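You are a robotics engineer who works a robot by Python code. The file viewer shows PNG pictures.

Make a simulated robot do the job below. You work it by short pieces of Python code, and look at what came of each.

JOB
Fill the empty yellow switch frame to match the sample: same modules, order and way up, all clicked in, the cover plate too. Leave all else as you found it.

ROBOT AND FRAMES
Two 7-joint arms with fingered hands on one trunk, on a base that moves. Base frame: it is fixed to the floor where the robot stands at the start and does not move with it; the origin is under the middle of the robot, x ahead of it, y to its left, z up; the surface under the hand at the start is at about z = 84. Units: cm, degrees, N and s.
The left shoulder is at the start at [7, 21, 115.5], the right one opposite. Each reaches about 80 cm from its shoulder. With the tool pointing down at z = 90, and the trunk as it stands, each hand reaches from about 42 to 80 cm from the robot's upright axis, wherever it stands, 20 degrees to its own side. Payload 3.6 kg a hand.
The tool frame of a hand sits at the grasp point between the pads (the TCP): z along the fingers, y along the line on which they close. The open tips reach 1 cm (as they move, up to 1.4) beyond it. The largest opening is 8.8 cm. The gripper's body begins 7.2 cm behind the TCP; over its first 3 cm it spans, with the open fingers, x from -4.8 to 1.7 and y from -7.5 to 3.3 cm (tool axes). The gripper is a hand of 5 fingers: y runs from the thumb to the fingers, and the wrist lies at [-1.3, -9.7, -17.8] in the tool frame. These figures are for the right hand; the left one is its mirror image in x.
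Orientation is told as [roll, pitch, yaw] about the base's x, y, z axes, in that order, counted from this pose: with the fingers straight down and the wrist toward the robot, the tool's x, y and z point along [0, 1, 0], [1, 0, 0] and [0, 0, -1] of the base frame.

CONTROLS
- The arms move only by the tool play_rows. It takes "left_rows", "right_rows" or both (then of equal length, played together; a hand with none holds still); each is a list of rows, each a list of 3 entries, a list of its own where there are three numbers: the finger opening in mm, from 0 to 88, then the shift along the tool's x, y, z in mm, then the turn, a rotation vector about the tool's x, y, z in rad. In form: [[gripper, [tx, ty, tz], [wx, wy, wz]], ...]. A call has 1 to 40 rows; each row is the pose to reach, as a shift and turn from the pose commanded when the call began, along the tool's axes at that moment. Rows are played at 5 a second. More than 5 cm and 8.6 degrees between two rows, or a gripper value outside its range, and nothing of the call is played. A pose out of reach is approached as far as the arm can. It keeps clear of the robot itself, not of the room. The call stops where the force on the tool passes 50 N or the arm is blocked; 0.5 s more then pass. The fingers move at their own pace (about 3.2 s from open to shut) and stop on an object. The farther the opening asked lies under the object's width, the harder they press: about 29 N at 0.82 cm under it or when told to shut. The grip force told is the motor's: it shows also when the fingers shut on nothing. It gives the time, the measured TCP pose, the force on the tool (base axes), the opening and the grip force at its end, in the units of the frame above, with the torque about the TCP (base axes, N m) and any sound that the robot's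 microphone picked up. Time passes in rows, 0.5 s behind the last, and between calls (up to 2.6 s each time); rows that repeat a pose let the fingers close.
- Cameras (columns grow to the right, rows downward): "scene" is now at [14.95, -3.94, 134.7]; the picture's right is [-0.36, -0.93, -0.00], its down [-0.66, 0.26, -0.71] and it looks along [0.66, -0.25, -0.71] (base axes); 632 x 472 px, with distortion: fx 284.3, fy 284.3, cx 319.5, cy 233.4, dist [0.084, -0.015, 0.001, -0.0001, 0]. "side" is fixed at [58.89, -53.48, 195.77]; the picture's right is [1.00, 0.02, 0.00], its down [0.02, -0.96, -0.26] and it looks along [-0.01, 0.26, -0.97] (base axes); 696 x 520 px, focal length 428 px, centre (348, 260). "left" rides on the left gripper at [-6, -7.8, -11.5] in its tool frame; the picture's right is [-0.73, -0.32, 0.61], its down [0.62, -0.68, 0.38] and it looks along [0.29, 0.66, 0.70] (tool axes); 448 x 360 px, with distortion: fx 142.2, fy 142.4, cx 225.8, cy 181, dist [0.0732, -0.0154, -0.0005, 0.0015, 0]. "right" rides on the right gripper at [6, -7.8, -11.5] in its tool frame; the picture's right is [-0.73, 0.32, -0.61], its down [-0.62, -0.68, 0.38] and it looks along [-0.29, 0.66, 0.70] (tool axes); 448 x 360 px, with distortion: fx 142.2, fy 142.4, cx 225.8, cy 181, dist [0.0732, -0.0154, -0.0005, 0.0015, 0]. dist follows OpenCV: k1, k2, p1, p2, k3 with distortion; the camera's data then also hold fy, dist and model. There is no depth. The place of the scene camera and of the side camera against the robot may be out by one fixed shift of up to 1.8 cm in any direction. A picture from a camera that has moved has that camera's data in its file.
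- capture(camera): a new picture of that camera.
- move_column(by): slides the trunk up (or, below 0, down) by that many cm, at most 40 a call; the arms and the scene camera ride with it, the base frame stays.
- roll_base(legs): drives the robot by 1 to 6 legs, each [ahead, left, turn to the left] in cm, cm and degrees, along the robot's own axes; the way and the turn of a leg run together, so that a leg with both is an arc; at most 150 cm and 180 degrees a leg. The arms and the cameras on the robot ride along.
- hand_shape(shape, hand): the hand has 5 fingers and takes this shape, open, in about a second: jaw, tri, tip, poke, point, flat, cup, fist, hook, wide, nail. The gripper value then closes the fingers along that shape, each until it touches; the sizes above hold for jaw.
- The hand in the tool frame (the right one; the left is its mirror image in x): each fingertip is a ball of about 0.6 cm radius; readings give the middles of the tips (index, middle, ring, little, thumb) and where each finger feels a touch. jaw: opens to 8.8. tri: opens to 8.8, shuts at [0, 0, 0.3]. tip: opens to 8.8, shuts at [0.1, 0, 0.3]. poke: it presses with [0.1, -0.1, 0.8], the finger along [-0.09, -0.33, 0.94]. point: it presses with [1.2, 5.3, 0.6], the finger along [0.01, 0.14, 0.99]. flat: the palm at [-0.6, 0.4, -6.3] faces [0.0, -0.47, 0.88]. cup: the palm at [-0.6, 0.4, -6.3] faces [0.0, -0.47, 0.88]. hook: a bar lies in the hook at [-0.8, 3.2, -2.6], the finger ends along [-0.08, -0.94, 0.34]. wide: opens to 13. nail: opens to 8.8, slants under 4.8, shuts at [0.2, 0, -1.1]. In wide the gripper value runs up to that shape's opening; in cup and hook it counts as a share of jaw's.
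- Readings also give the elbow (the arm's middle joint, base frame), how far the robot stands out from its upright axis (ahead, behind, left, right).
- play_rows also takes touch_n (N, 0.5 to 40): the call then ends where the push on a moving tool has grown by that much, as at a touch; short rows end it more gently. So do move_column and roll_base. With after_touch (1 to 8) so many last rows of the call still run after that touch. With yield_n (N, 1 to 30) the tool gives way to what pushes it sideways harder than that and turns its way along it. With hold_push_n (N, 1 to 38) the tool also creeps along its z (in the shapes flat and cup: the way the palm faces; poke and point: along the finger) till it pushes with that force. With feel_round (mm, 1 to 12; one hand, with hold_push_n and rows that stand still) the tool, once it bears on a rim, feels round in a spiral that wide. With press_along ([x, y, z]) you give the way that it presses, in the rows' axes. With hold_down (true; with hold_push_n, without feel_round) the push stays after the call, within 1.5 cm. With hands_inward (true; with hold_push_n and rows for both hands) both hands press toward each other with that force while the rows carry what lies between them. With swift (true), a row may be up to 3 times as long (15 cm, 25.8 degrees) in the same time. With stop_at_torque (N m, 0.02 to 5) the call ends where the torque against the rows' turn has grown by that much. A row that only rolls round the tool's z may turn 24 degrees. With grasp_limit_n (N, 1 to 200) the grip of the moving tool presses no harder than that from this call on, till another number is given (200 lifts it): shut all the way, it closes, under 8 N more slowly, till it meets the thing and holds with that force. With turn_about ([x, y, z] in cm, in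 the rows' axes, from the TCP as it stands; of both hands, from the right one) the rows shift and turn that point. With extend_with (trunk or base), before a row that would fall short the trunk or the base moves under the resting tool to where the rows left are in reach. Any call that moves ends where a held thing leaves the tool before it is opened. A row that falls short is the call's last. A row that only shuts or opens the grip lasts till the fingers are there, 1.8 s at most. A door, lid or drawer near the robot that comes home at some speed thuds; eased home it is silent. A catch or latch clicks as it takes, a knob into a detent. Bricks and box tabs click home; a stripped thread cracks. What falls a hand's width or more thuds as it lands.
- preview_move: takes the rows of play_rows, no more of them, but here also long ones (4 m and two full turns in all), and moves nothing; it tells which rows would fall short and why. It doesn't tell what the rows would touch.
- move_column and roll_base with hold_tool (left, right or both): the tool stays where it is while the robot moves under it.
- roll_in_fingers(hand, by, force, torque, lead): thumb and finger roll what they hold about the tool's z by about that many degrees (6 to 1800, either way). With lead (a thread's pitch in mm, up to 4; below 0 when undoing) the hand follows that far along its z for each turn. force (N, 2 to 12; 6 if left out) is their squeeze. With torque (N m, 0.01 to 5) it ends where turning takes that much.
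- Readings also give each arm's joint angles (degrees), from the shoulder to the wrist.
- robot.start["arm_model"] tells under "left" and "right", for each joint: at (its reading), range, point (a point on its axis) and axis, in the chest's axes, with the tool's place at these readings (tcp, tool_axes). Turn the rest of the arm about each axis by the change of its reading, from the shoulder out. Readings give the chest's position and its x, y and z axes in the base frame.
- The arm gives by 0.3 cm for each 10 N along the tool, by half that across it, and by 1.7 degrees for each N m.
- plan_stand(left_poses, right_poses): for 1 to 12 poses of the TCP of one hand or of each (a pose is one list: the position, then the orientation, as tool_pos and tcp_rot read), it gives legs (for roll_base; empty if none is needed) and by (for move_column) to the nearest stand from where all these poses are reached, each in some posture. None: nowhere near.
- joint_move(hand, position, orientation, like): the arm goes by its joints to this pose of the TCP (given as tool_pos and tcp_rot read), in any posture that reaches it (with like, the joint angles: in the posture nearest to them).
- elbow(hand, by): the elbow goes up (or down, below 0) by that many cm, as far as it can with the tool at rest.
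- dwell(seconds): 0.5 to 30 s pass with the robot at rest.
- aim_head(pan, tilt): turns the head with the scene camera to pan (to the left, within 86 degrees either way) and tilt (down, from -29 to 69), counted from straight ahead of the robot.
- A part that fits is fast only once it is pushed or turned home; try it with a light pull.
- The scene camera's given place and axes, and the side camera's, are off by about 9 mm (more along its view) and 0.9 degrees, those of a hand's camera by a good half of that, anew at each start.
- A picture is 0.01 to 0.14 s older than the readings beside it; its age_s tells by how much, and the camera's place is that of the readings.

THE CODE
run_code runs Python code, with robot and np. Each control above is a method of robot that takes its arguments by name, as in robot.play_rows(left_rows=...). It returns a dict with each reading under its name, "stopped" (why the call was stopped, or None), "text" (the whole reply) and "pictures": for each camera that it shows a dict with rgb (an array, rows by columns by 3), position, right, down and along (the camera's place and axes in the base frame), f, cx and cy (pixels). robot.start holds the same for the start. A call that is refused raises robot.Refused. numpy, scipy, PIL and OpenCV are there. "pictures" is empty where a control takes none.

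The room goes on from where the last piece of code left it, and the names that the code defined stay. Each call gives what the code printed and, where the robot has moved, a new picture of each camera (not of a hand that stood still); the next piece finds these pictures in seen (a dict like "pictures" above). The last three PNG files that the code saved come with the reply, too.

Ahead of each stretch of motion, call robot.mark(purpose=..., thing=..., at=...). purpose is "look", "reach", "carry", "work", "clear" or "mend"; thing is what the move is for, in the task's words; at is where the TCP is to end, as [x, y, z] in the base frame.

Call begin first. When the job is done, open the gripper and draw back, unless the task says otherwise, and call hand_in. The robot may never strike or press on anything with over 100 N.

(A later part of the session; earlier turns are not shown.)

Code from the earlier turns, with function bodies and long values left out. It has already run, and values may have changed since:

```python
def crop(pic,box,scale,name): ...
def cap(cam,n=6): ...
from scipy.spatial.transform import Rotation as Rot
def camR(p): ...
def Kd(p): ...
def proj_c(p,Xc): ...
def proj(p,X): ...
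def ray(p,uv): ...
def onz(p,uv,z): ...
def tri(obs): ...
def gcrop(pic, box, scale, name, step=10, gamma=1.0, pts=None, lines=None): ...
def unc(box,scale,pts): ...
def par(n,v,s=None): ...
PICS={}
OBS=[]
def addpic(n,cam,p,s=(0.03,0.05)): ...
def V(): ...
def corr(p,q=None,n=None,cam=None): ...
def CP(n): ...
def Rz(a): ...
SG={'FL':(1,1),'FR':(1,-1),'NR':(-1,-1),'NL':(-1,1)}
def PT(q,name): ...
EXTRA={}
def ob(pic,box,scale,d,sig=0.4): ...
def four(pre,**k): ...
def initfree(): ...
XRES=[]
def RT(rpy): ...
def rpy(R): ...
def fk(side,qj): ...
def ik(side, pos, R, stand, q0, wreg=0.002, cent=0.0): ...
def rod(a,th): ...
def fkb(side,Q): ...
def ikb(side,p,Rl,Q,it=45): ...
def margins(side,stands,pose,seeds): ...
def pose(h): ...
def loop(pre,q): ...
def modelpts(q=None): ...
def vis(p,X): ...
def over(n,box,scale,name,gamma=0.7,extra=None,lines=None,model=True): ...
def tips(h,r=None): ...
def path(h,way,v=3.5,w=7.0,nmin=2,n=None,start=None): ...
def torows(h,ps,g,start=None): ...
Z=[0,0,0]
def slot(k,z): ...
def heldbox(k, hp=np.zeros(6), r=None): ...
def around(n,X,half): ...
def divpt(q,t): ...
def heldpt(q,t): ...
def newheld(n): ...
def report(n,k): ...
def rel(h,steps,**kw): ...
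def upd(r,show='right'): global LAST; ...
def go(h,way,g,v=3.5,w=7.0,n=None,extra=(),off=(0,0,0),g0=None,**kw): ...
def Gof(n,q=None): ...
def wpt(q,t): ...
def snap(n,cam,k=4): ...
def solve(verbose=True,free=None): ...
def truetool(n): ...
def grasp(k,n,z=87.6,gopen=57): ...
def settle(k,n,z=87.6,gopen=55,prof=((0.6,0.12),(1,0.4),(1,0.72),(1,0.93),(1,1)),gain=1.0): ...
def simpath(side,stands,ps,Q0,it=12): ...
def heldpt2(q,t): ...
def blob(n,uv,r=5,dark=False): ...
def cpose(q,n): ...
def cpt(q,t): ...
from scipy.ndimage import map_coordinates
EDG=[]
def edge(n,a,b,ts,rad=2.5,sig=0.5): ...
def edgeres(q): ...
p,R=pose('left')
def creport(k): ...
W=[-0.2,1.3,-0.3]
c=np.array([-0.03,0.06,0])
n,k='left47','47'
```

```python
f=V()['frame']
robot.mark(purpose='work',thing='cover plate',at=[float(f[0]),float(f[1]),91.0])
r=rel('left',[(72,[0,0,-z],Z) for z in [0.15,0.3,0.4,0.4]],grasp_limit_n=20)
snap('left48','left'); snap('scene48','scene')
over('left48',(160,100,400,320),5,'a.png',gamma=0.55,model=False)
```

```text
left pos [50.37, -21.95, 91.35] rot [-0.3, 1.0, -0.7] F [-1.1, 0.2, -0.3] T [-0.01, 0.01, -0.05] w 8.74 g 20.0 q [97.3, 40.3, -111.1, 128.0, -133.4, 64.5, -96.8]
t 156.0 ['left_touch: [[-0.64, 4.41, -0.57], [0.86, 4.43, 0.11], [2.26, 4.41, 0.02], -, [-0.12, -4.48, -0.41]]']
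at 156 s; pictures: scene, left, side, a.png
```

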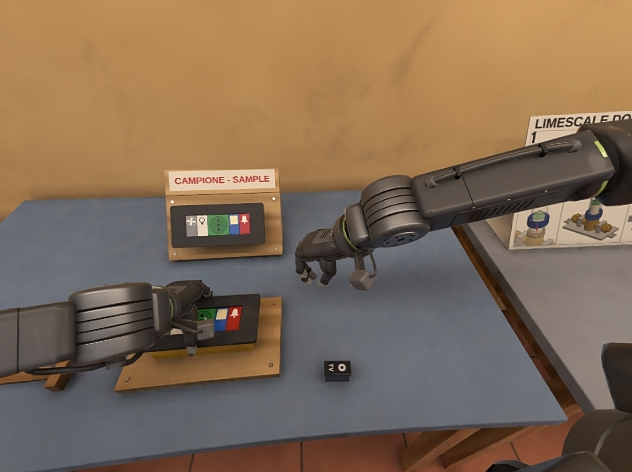

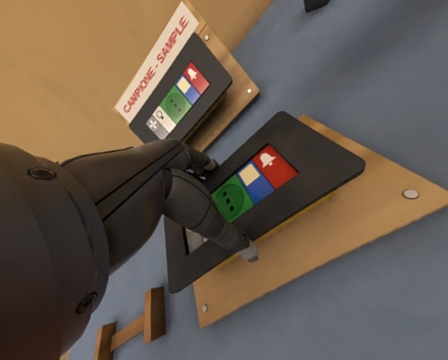

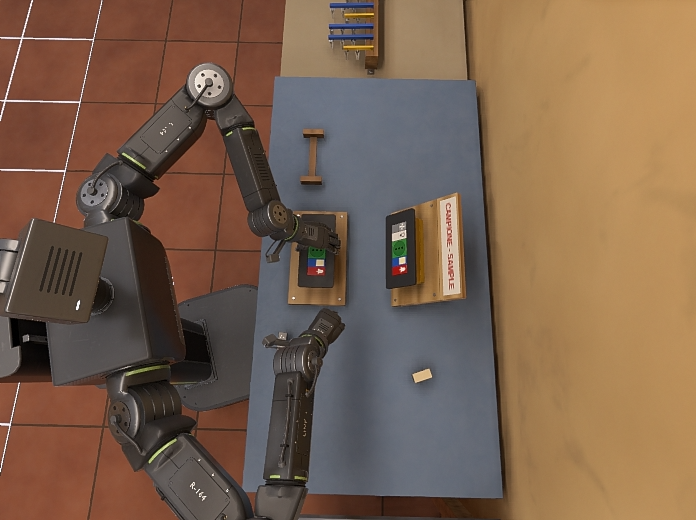

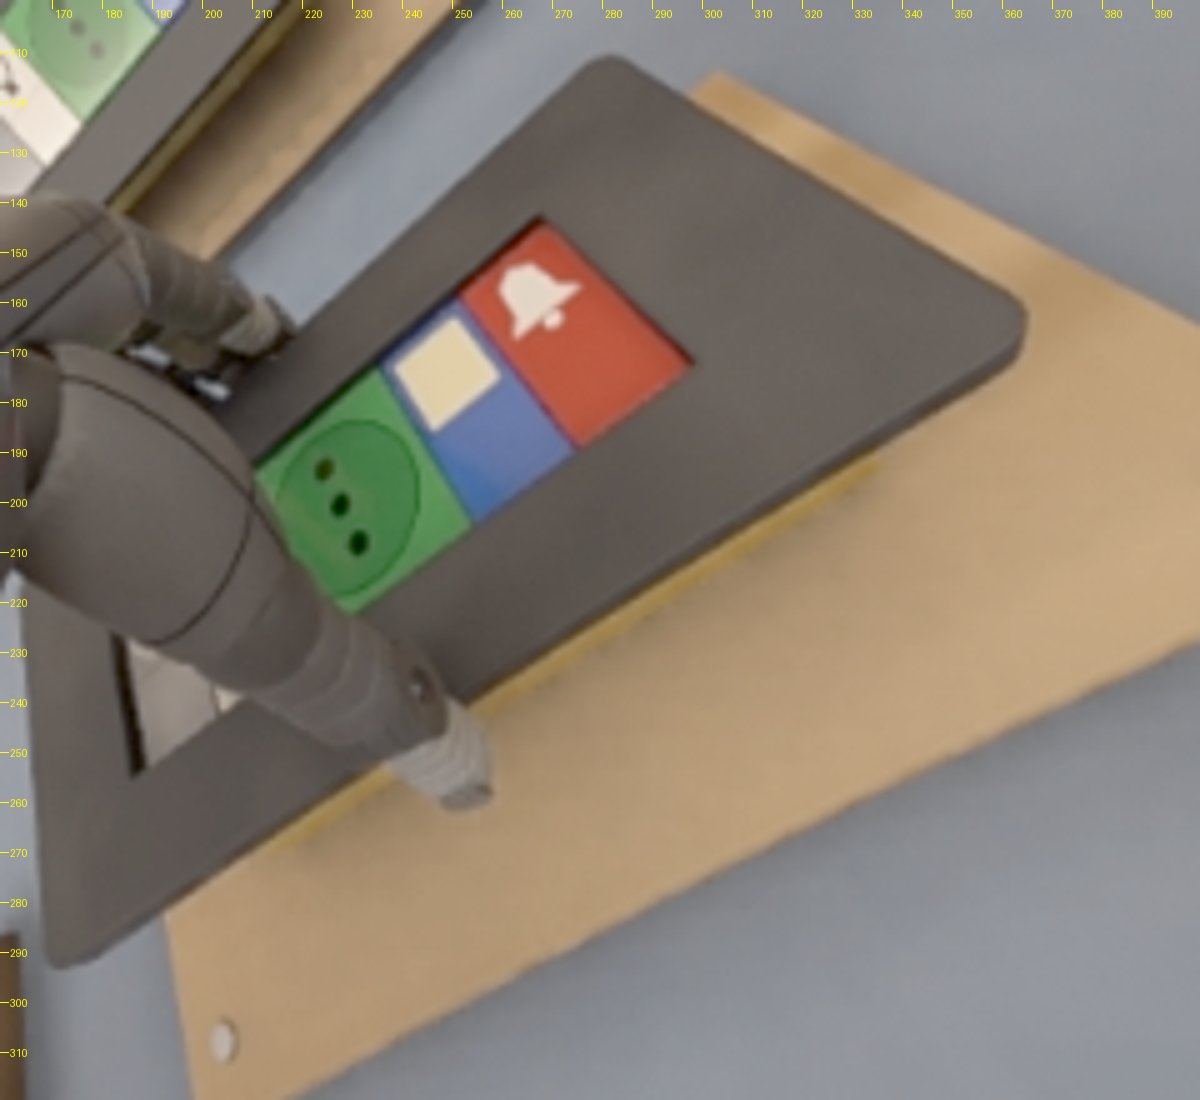

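```python
r=rel('left',[(72,[-0.02,0,-z],Z) for z in [0.2,0.4,0.6,0.8,1.0,1.15]],touch_n=18,grasp_limit_n=26)
snap('left49','left'); snap('right49','right')
over('left49',(160,100,400,320),5,'a.png',gamma=0.55,model=False)
over('right49',(140,50,230,175),9,'b.png',gamma=0.55,model=False)
```

```text
left pos [50.19, -21.96, 90.94] rot [-0.5, 1.3, -0.6] F [0.5, 0.0, 4.3] T [-0.04, 0.24, 0.02] w 8.81 g 26.4 q [96.7, 40.0, -111.2, 127.7, -133.7, 64.5, -96.6]
t 158.2 ['left_touch: [[-0.57, 4.37, -0.54], [0.87, 4.39, 0.21], [2.3, 4.38, 0.05], -, [-0.06, -4.53, -0.33]]', 'heard: snap', "stopped in row 6 (left hand): the force on the tool changed by as much as was asked; the commanded pose now lies on the row's line, as far along as the tool got"]
at 158 s; pictures: scene, left, side, a.png, b.png
```

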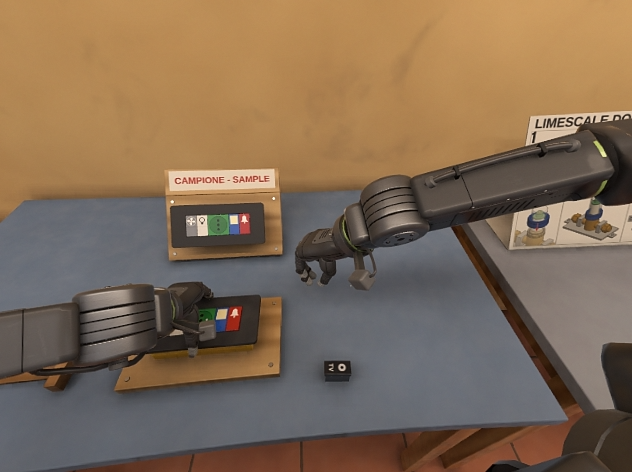

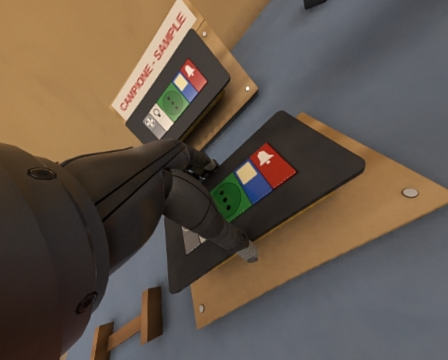

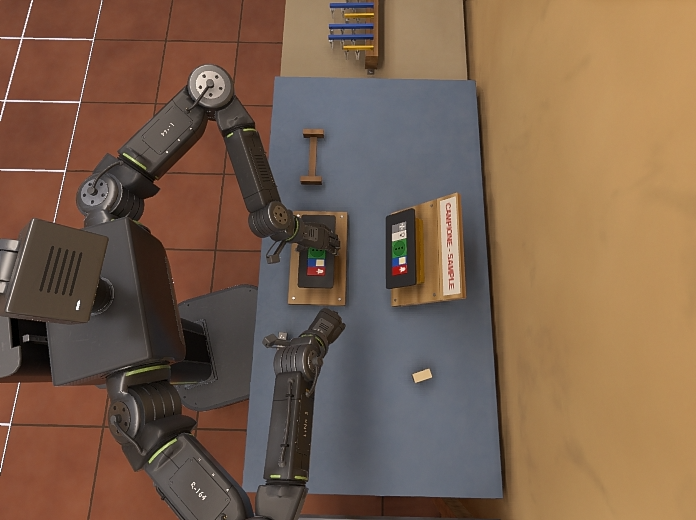

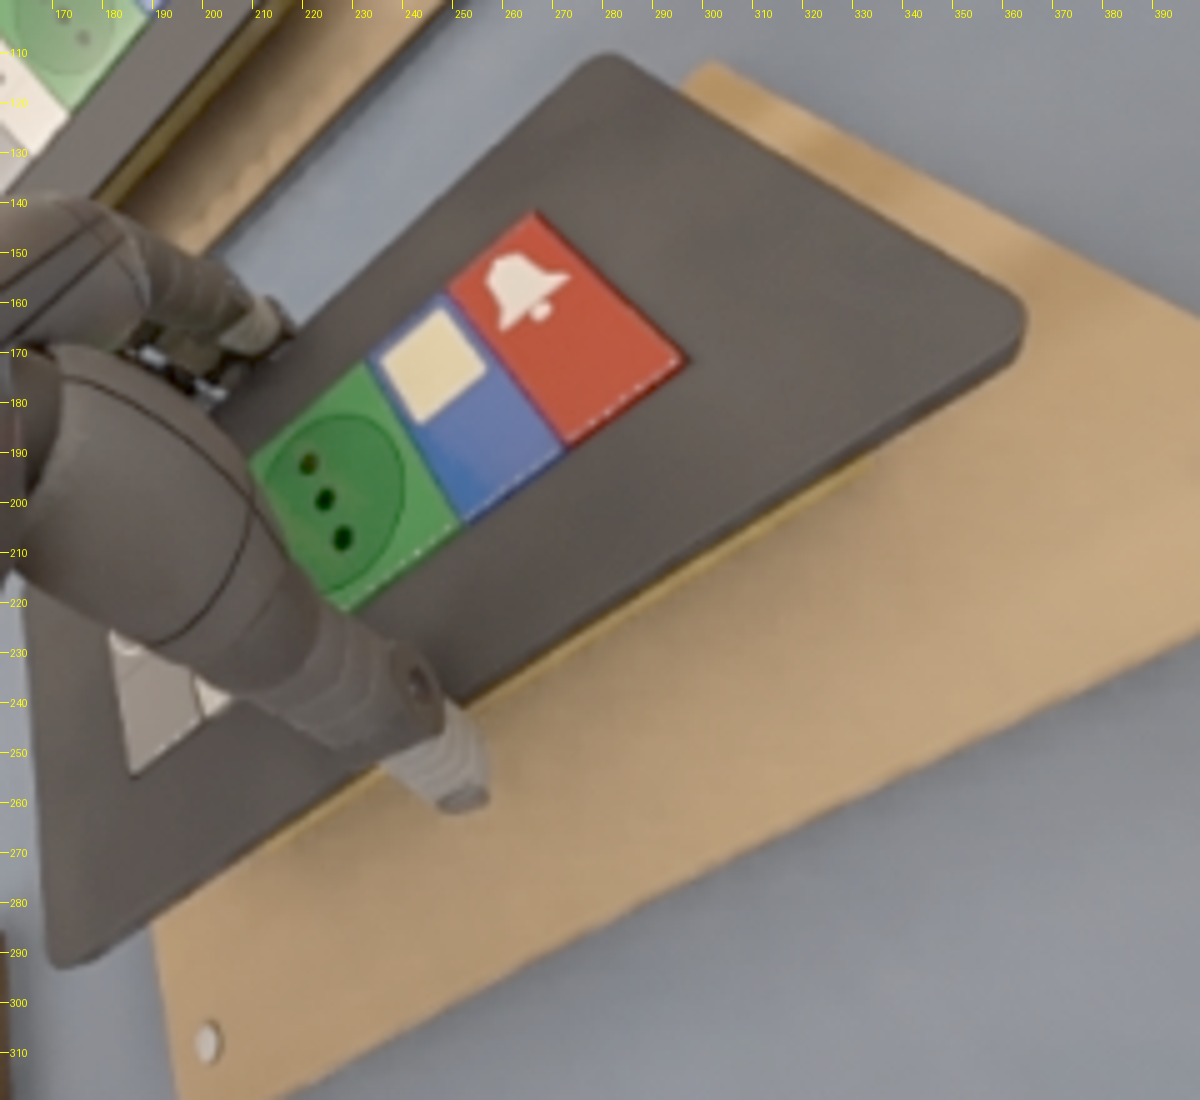

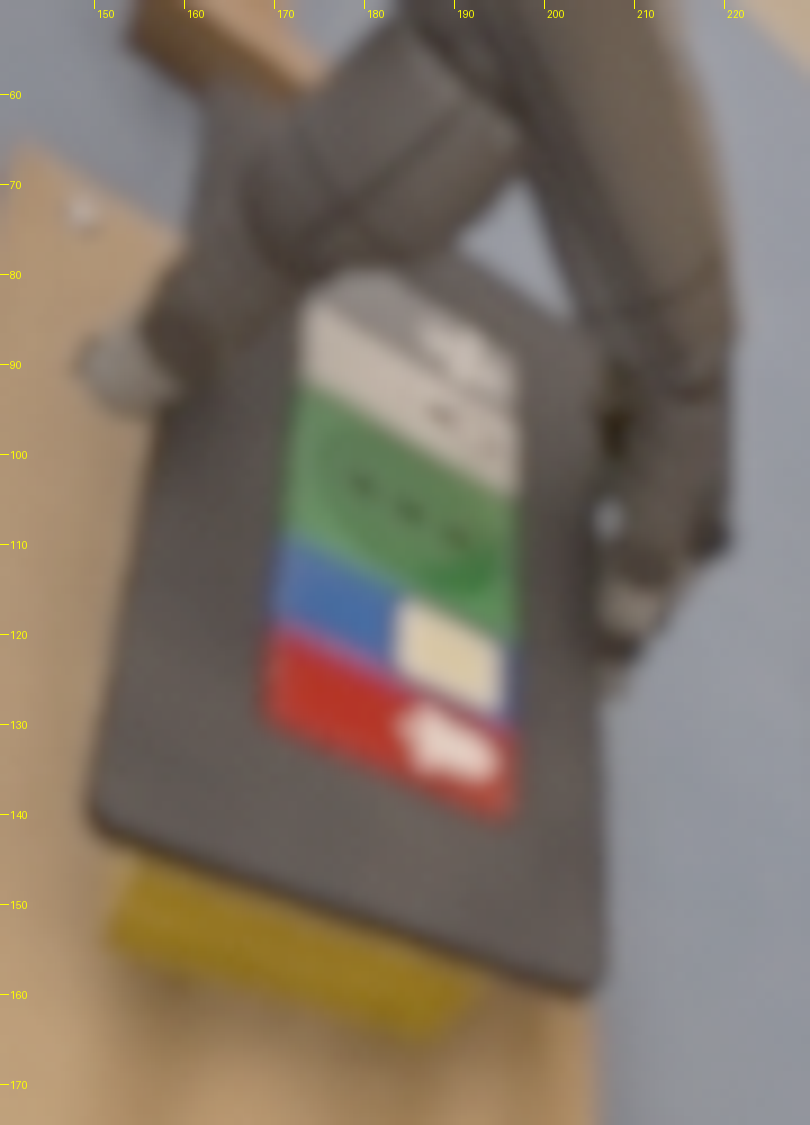

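```python
r=rel('left',[(72,[0,0,z],Z) for z in [0.15,0.3,0.42,0.42,0.42]])
snap('left50','left'); snap('right50','right')
over('left50',(160,100,400,320),5,'a.png',gamma=0.55,model=False)
over('right50',(140,50,230,175),9,'b.png',gamma=0.55,model=False)
```

```text
left pos [50.31, -22.04, 91.05] rot [-0.4, 1.7, -0.9] F [0.3, 1.0, -6.9] T [-0.06, 0.3, -0.05] w 8.45 g 26.4 q [96.9, 40.1, -111.1, 127.8, -133.1, 64.5, -97.0]
t 159.2 ['left_mean force: [0.13, 0.07, -5.68]', 'left_touch: [[-0.43, 4.41, -0.61], [0.86, 4.46, 0.23], [2.32, 4.42, 0.03], -, [0.01, -4.48, -0.19]]', 'right_mean force: [-0.01, -0.29, 0.42]']
at 159 s; pictures: scene, left, side, a.png, b.png
```

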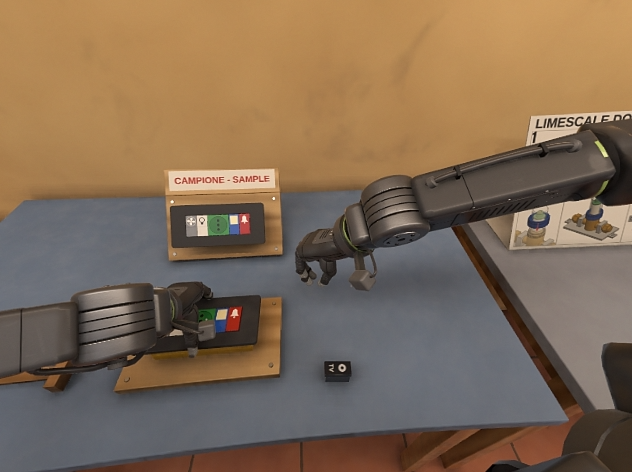

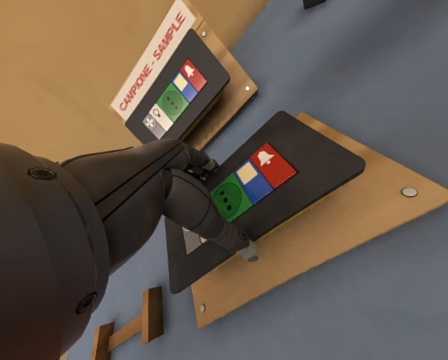

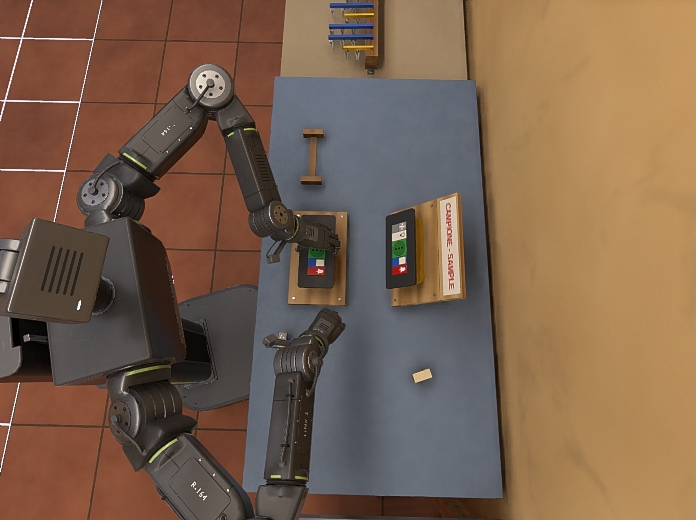

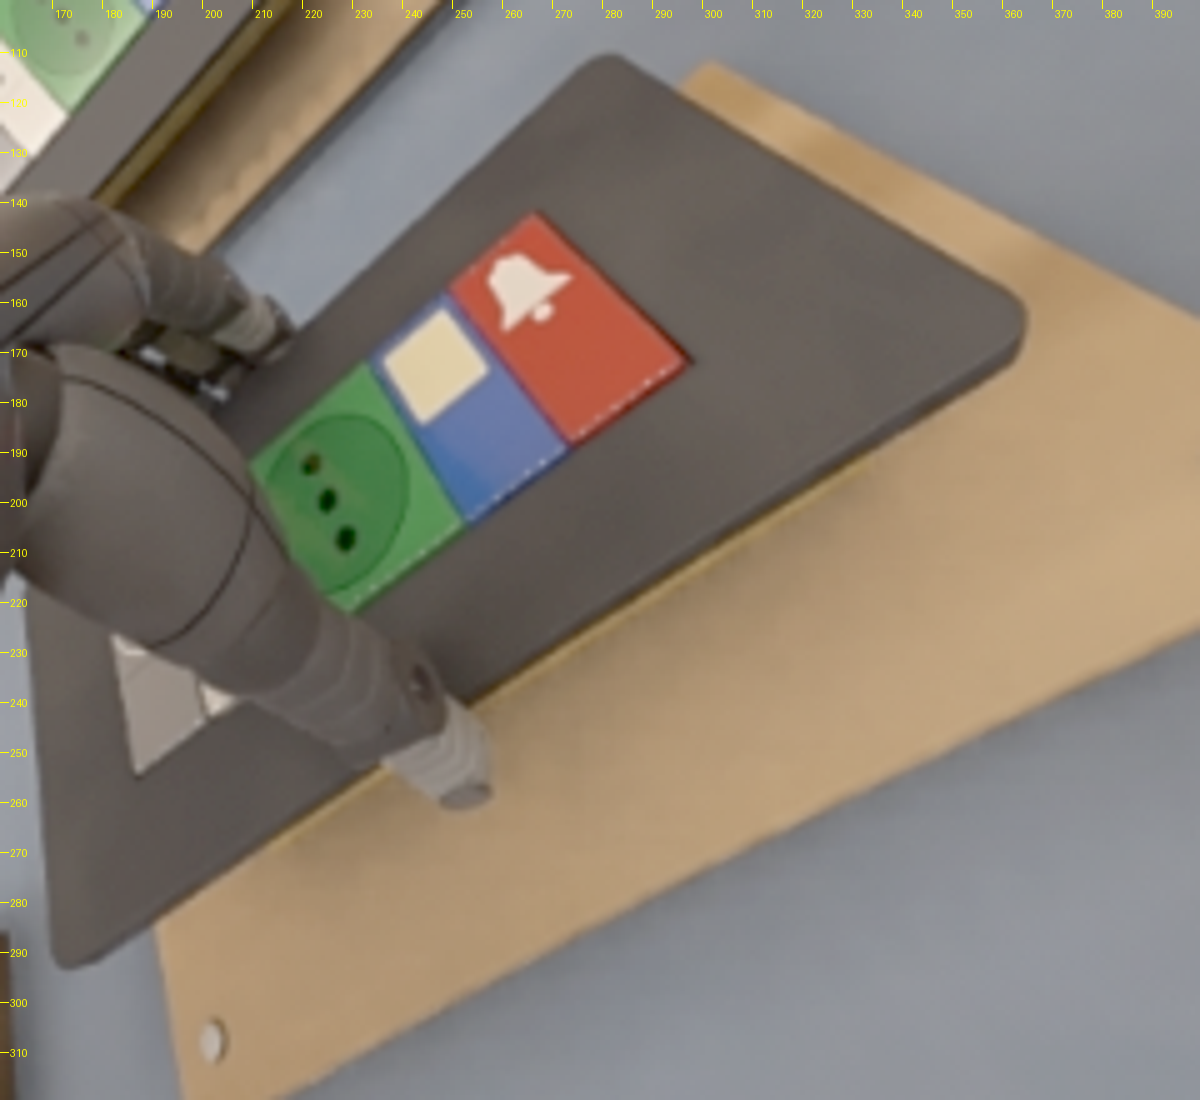

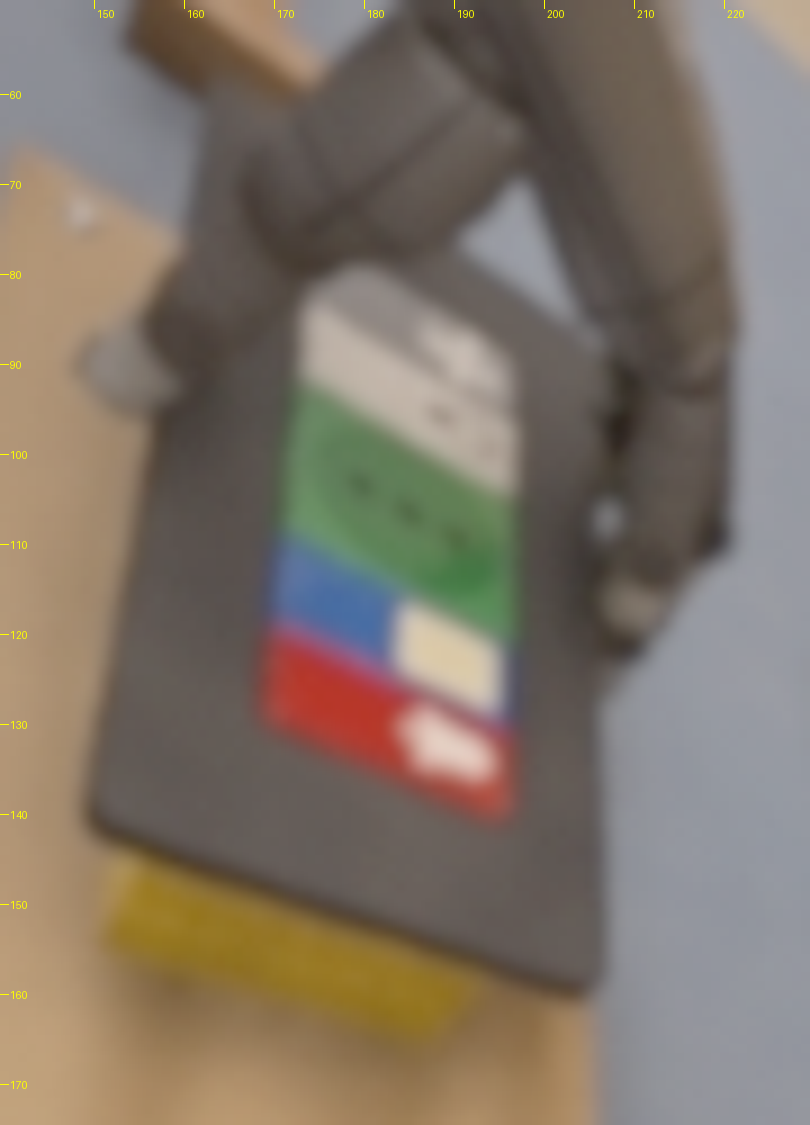

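```python
robot.mark(purpose='clear',thing='cover plate',at=[48.5,-3,103])
r=rel('left',[(72,[0,0,-0.2],Z),(108,[0,0,-0.2],Z)])
p0,_=pose('left')
ps=path('left',[(p0+[0,0.3,4],[0,0.5,-0.5]),([48.5,-3,103],[0,0,-8])])
lr=torows('left',ps,108); pr,Rr=pose('right'); rr=torows('right',path('right',[(pr+[0,-4,4],[0,0,60])],n=len(ps)),70)
t=robot.preview_move(right_rows=rr,left_rows=lr)['text'].split('\n')[0]; print(t)
if 'short' not in t and r['left_width']>10:
    r=upd(robot.play_rows(right_rows=rr,left_rows=lr),['left','right'])
    for c_ in ['left','right','scene','side']: snap(c_+'51',c_)
    over('scene51',(110,160,295,395),5,'a.png',gamma=0.8,model=False)
    over('left51',(250,0,448,200),6,'b.png',gamma=0.6,model=False)
    over('side51',(265,115,480,400),4,'c.png',gamma=0.9)
```

```text
left pos [50.34, -22.04, 91.06] rot [-0.3, 0.9, -0.5] F [0.3, 0.4, 0.4] T [0.03, -0.02, 0.01] w 10.78 g 0.0 q [96.6, 40.1, -111.1, 127.9, -134.1, 64.6, -96.5]
t 160.9 []
every row is in reach
left pos [48.33, -2.99, 103.28] rot [0.0, 0.3, -7.9] F [0.6, 0.4, -0.5] T [0.01, -0.04, 0.02] w 10.78 g 0.1 q [111.8, 73.1, -104.4, 119.6, -95.7, 58.2, -155.9]
right pos [53.04, -45.9, 101.19] rot [0.0, 0.1, 59.9] F [0.1, 0.0, 0.6] T [0.0, 0.0, -0.03] w 7.03 g 0.1 q [126.4, 69.7, -122.3, 137.7, 82.6, -49.1, 28.9]
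t 164.2 []
at 164 s; pictures: scene, right, left, side, a.png, b.png, c.png
```

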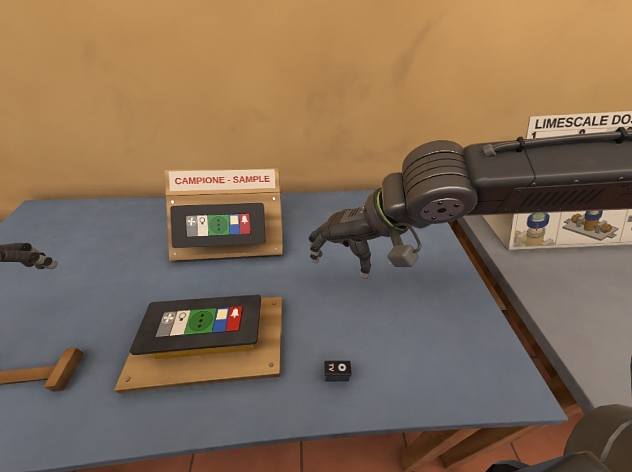

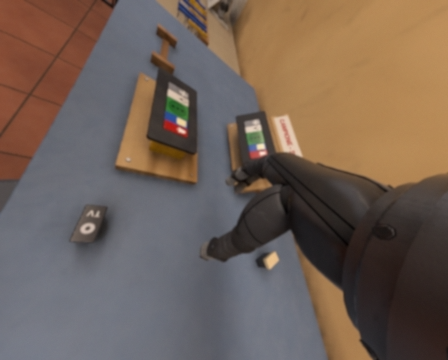

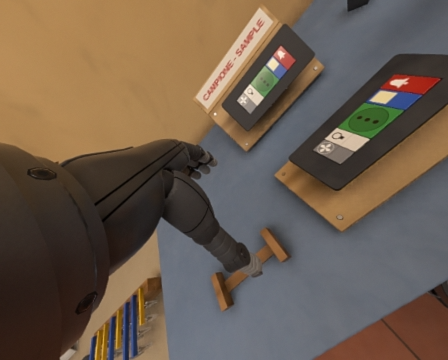

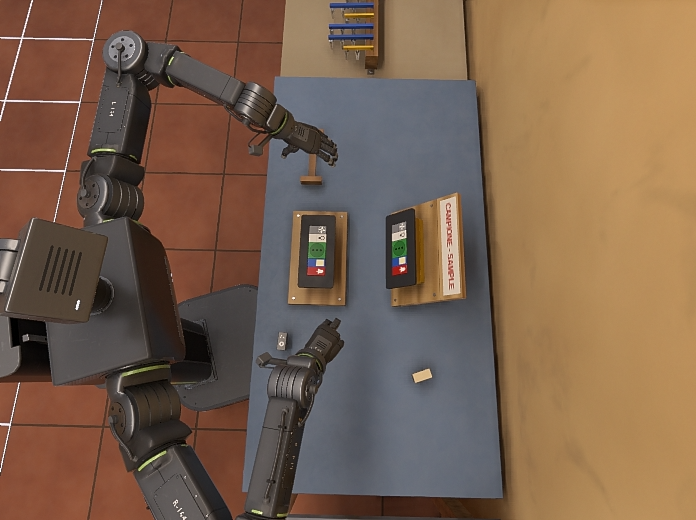

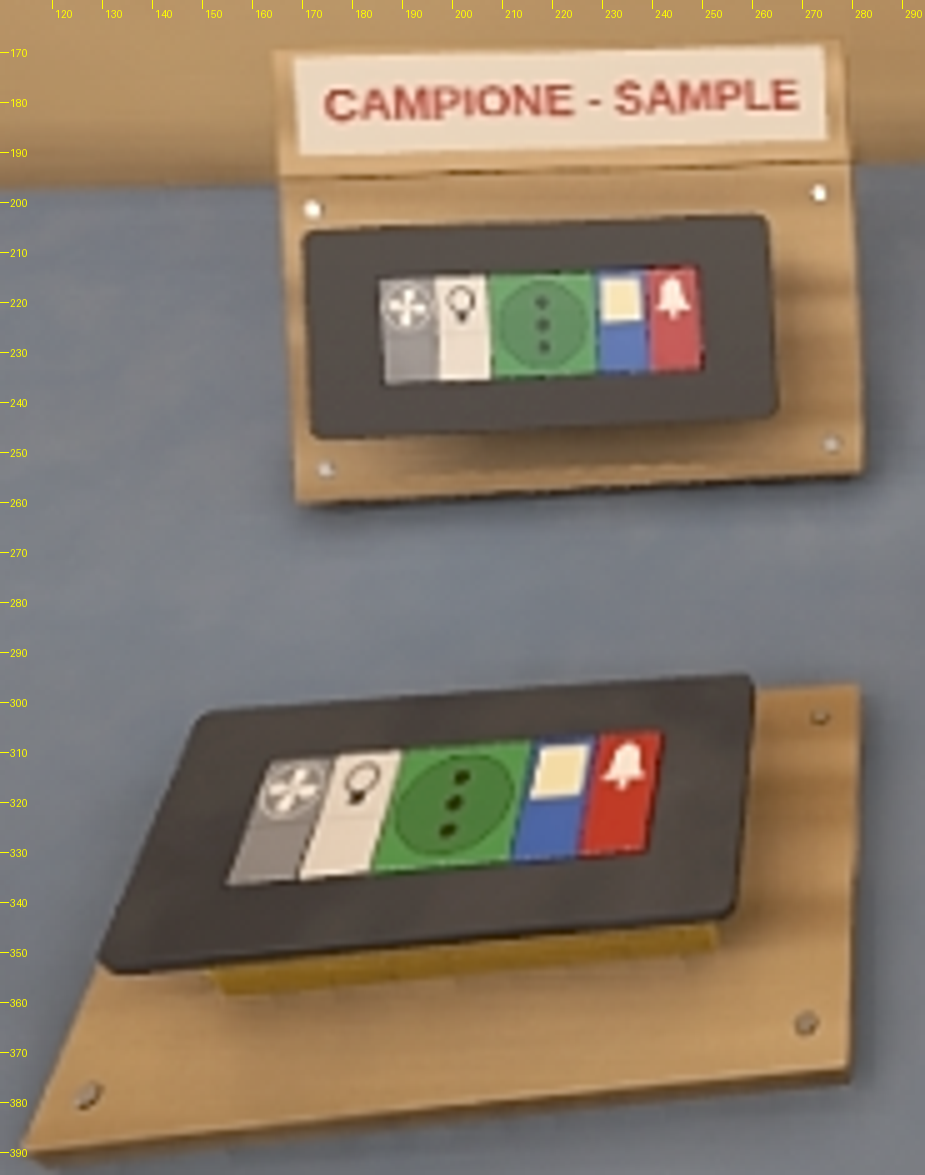

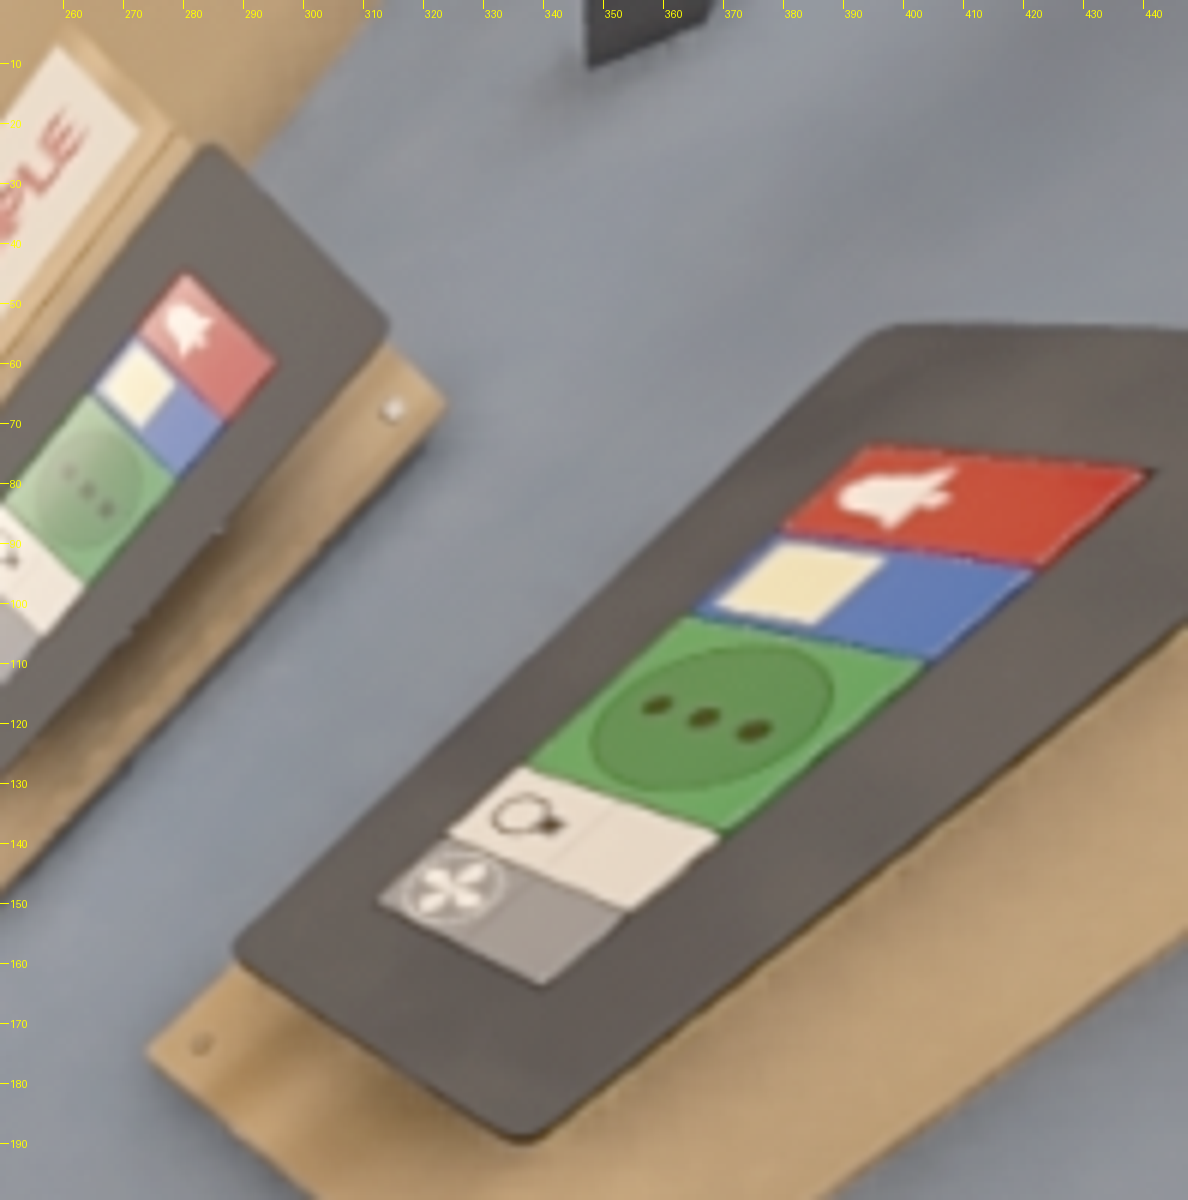

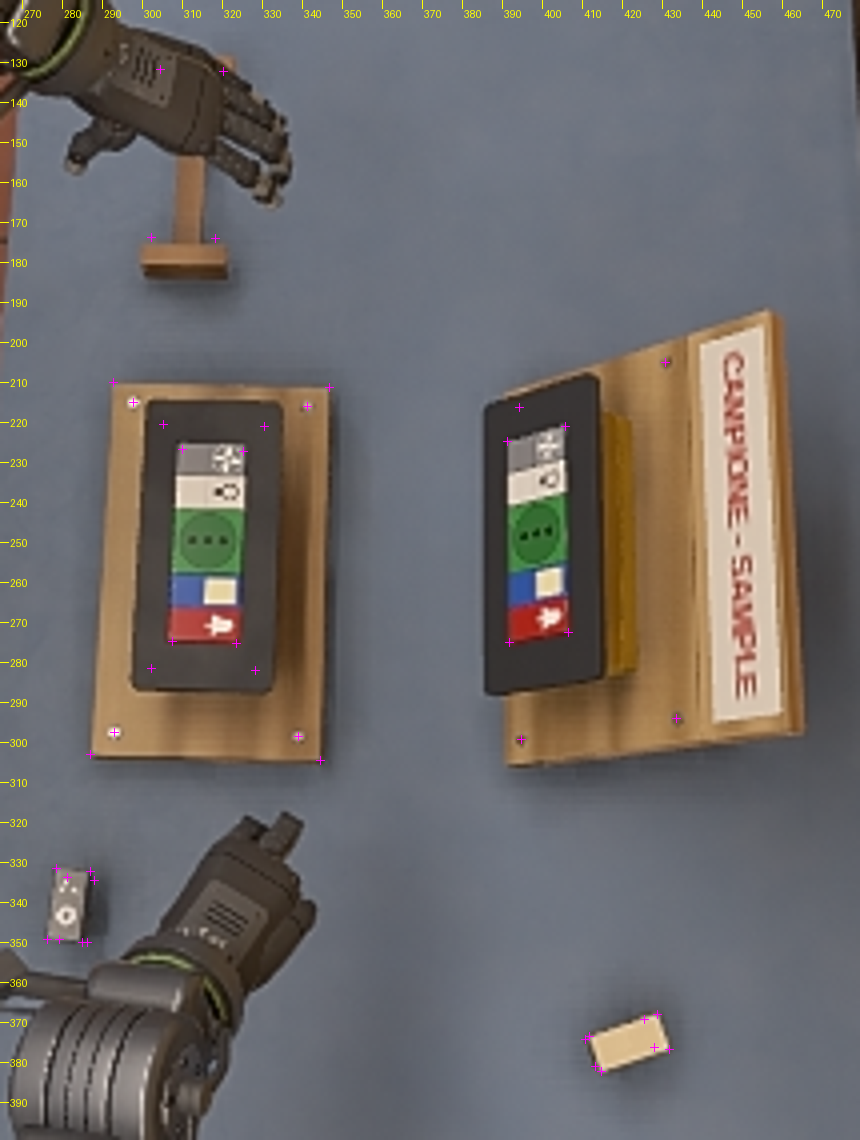

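```python
par('c_51',V()['c_47']+[0,0,-0.85,0,0,0],[0.3,0.3,0.5,2,2,2])
ob('left51',(250,0),6,{'screw:FL':(201,1045),'board:FL':(142,1051),'free:sBR':(393,408),'free:mBR':(277,363),'free:mTR':(184,270),'h:greenin:top:C':(704,718),'h:redin:top:FR':(868,445),'h:redin:top:NR':(1148,468),'bot:beige:FL':(586,70)},0.4)
OBS.append(('left51','screw:NL',blob('left51',proj(CP('left51'),PT(V(),'screw:NL'))[0],5),0.6))
ob('scene51',(110,160),5,{**four('screw',FR=(820,716),NR=(806,1023),NL=(88,1096)),**four('board',FR=(860,684),NR=(851,1067),NL=(20,1153)),'h:greenin:top:C':(454,803)},0.4)
solve(False)
for a,b_,ts in [('out:FR','out:FL',np.linspace(0.08,0.9,9)),('out:FR','out:NR',[0.15,0.3,0.45]),('outb:NL','outb:FL',np.linspace(0.15,0.85,5)),('outb:NL','outb:NR',np.linspace(0.08,0.55,6))]: edge('left51','c:51:'+a,'c:51:'+b_,ts)
for a,b_,ts in [('out:FR','out:FL',np.linspace(0.08,0.9,8)),('out:FL','out:NL',np.linspace(0.15,0.85,4)),('outb:NL','outb:NR',np.linspace(0.08,0.9,8)),('outb:NR','outb:FR',np.linspace(0.15,0.8,4))]: edge('scene51','c:51:'+a,'c:51:'+b_,ts,rad=2)
solve(False); creport('51'); q=V(); print({c_:round(PT(q,'c:51:in:'+c_)[2]-q['ftop'][0],2) for c_ in SG}); report('greenin','green'); report('redin','red')
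```

```text
cover top - frame top [ 0.02 -0.    0.87] rot [ 0.23  0.76 -0.09] cout [4.51520699 9.67504591] [2.25830999 6.63232242] [0.63849424] edge rms 0.26946983651776363
{'FL': np.float64(0.86), 'FR': np.float64(0.81), 'NR': np.float64(0.87), 'NL': np.float64(0.92)}
bottom - slot [ 0.02 -0.03 -2.66] top - slot [ 0.03 -0.02  0.97] rot [-0.15  0.15 -0.74] top-tcp [-2.59 23.8  -9.76]
bottom - slot [ 0.04  0.   -2.71] top - slot [0.05 0.01 0.92] rot [-0.11  0.19  0.02] top-tcp [-2.59 18.3  -9.81]
at 164 s; pictures: none, as the robot has not moved
```

Request:
hand_in()

```text
Handed in.
```

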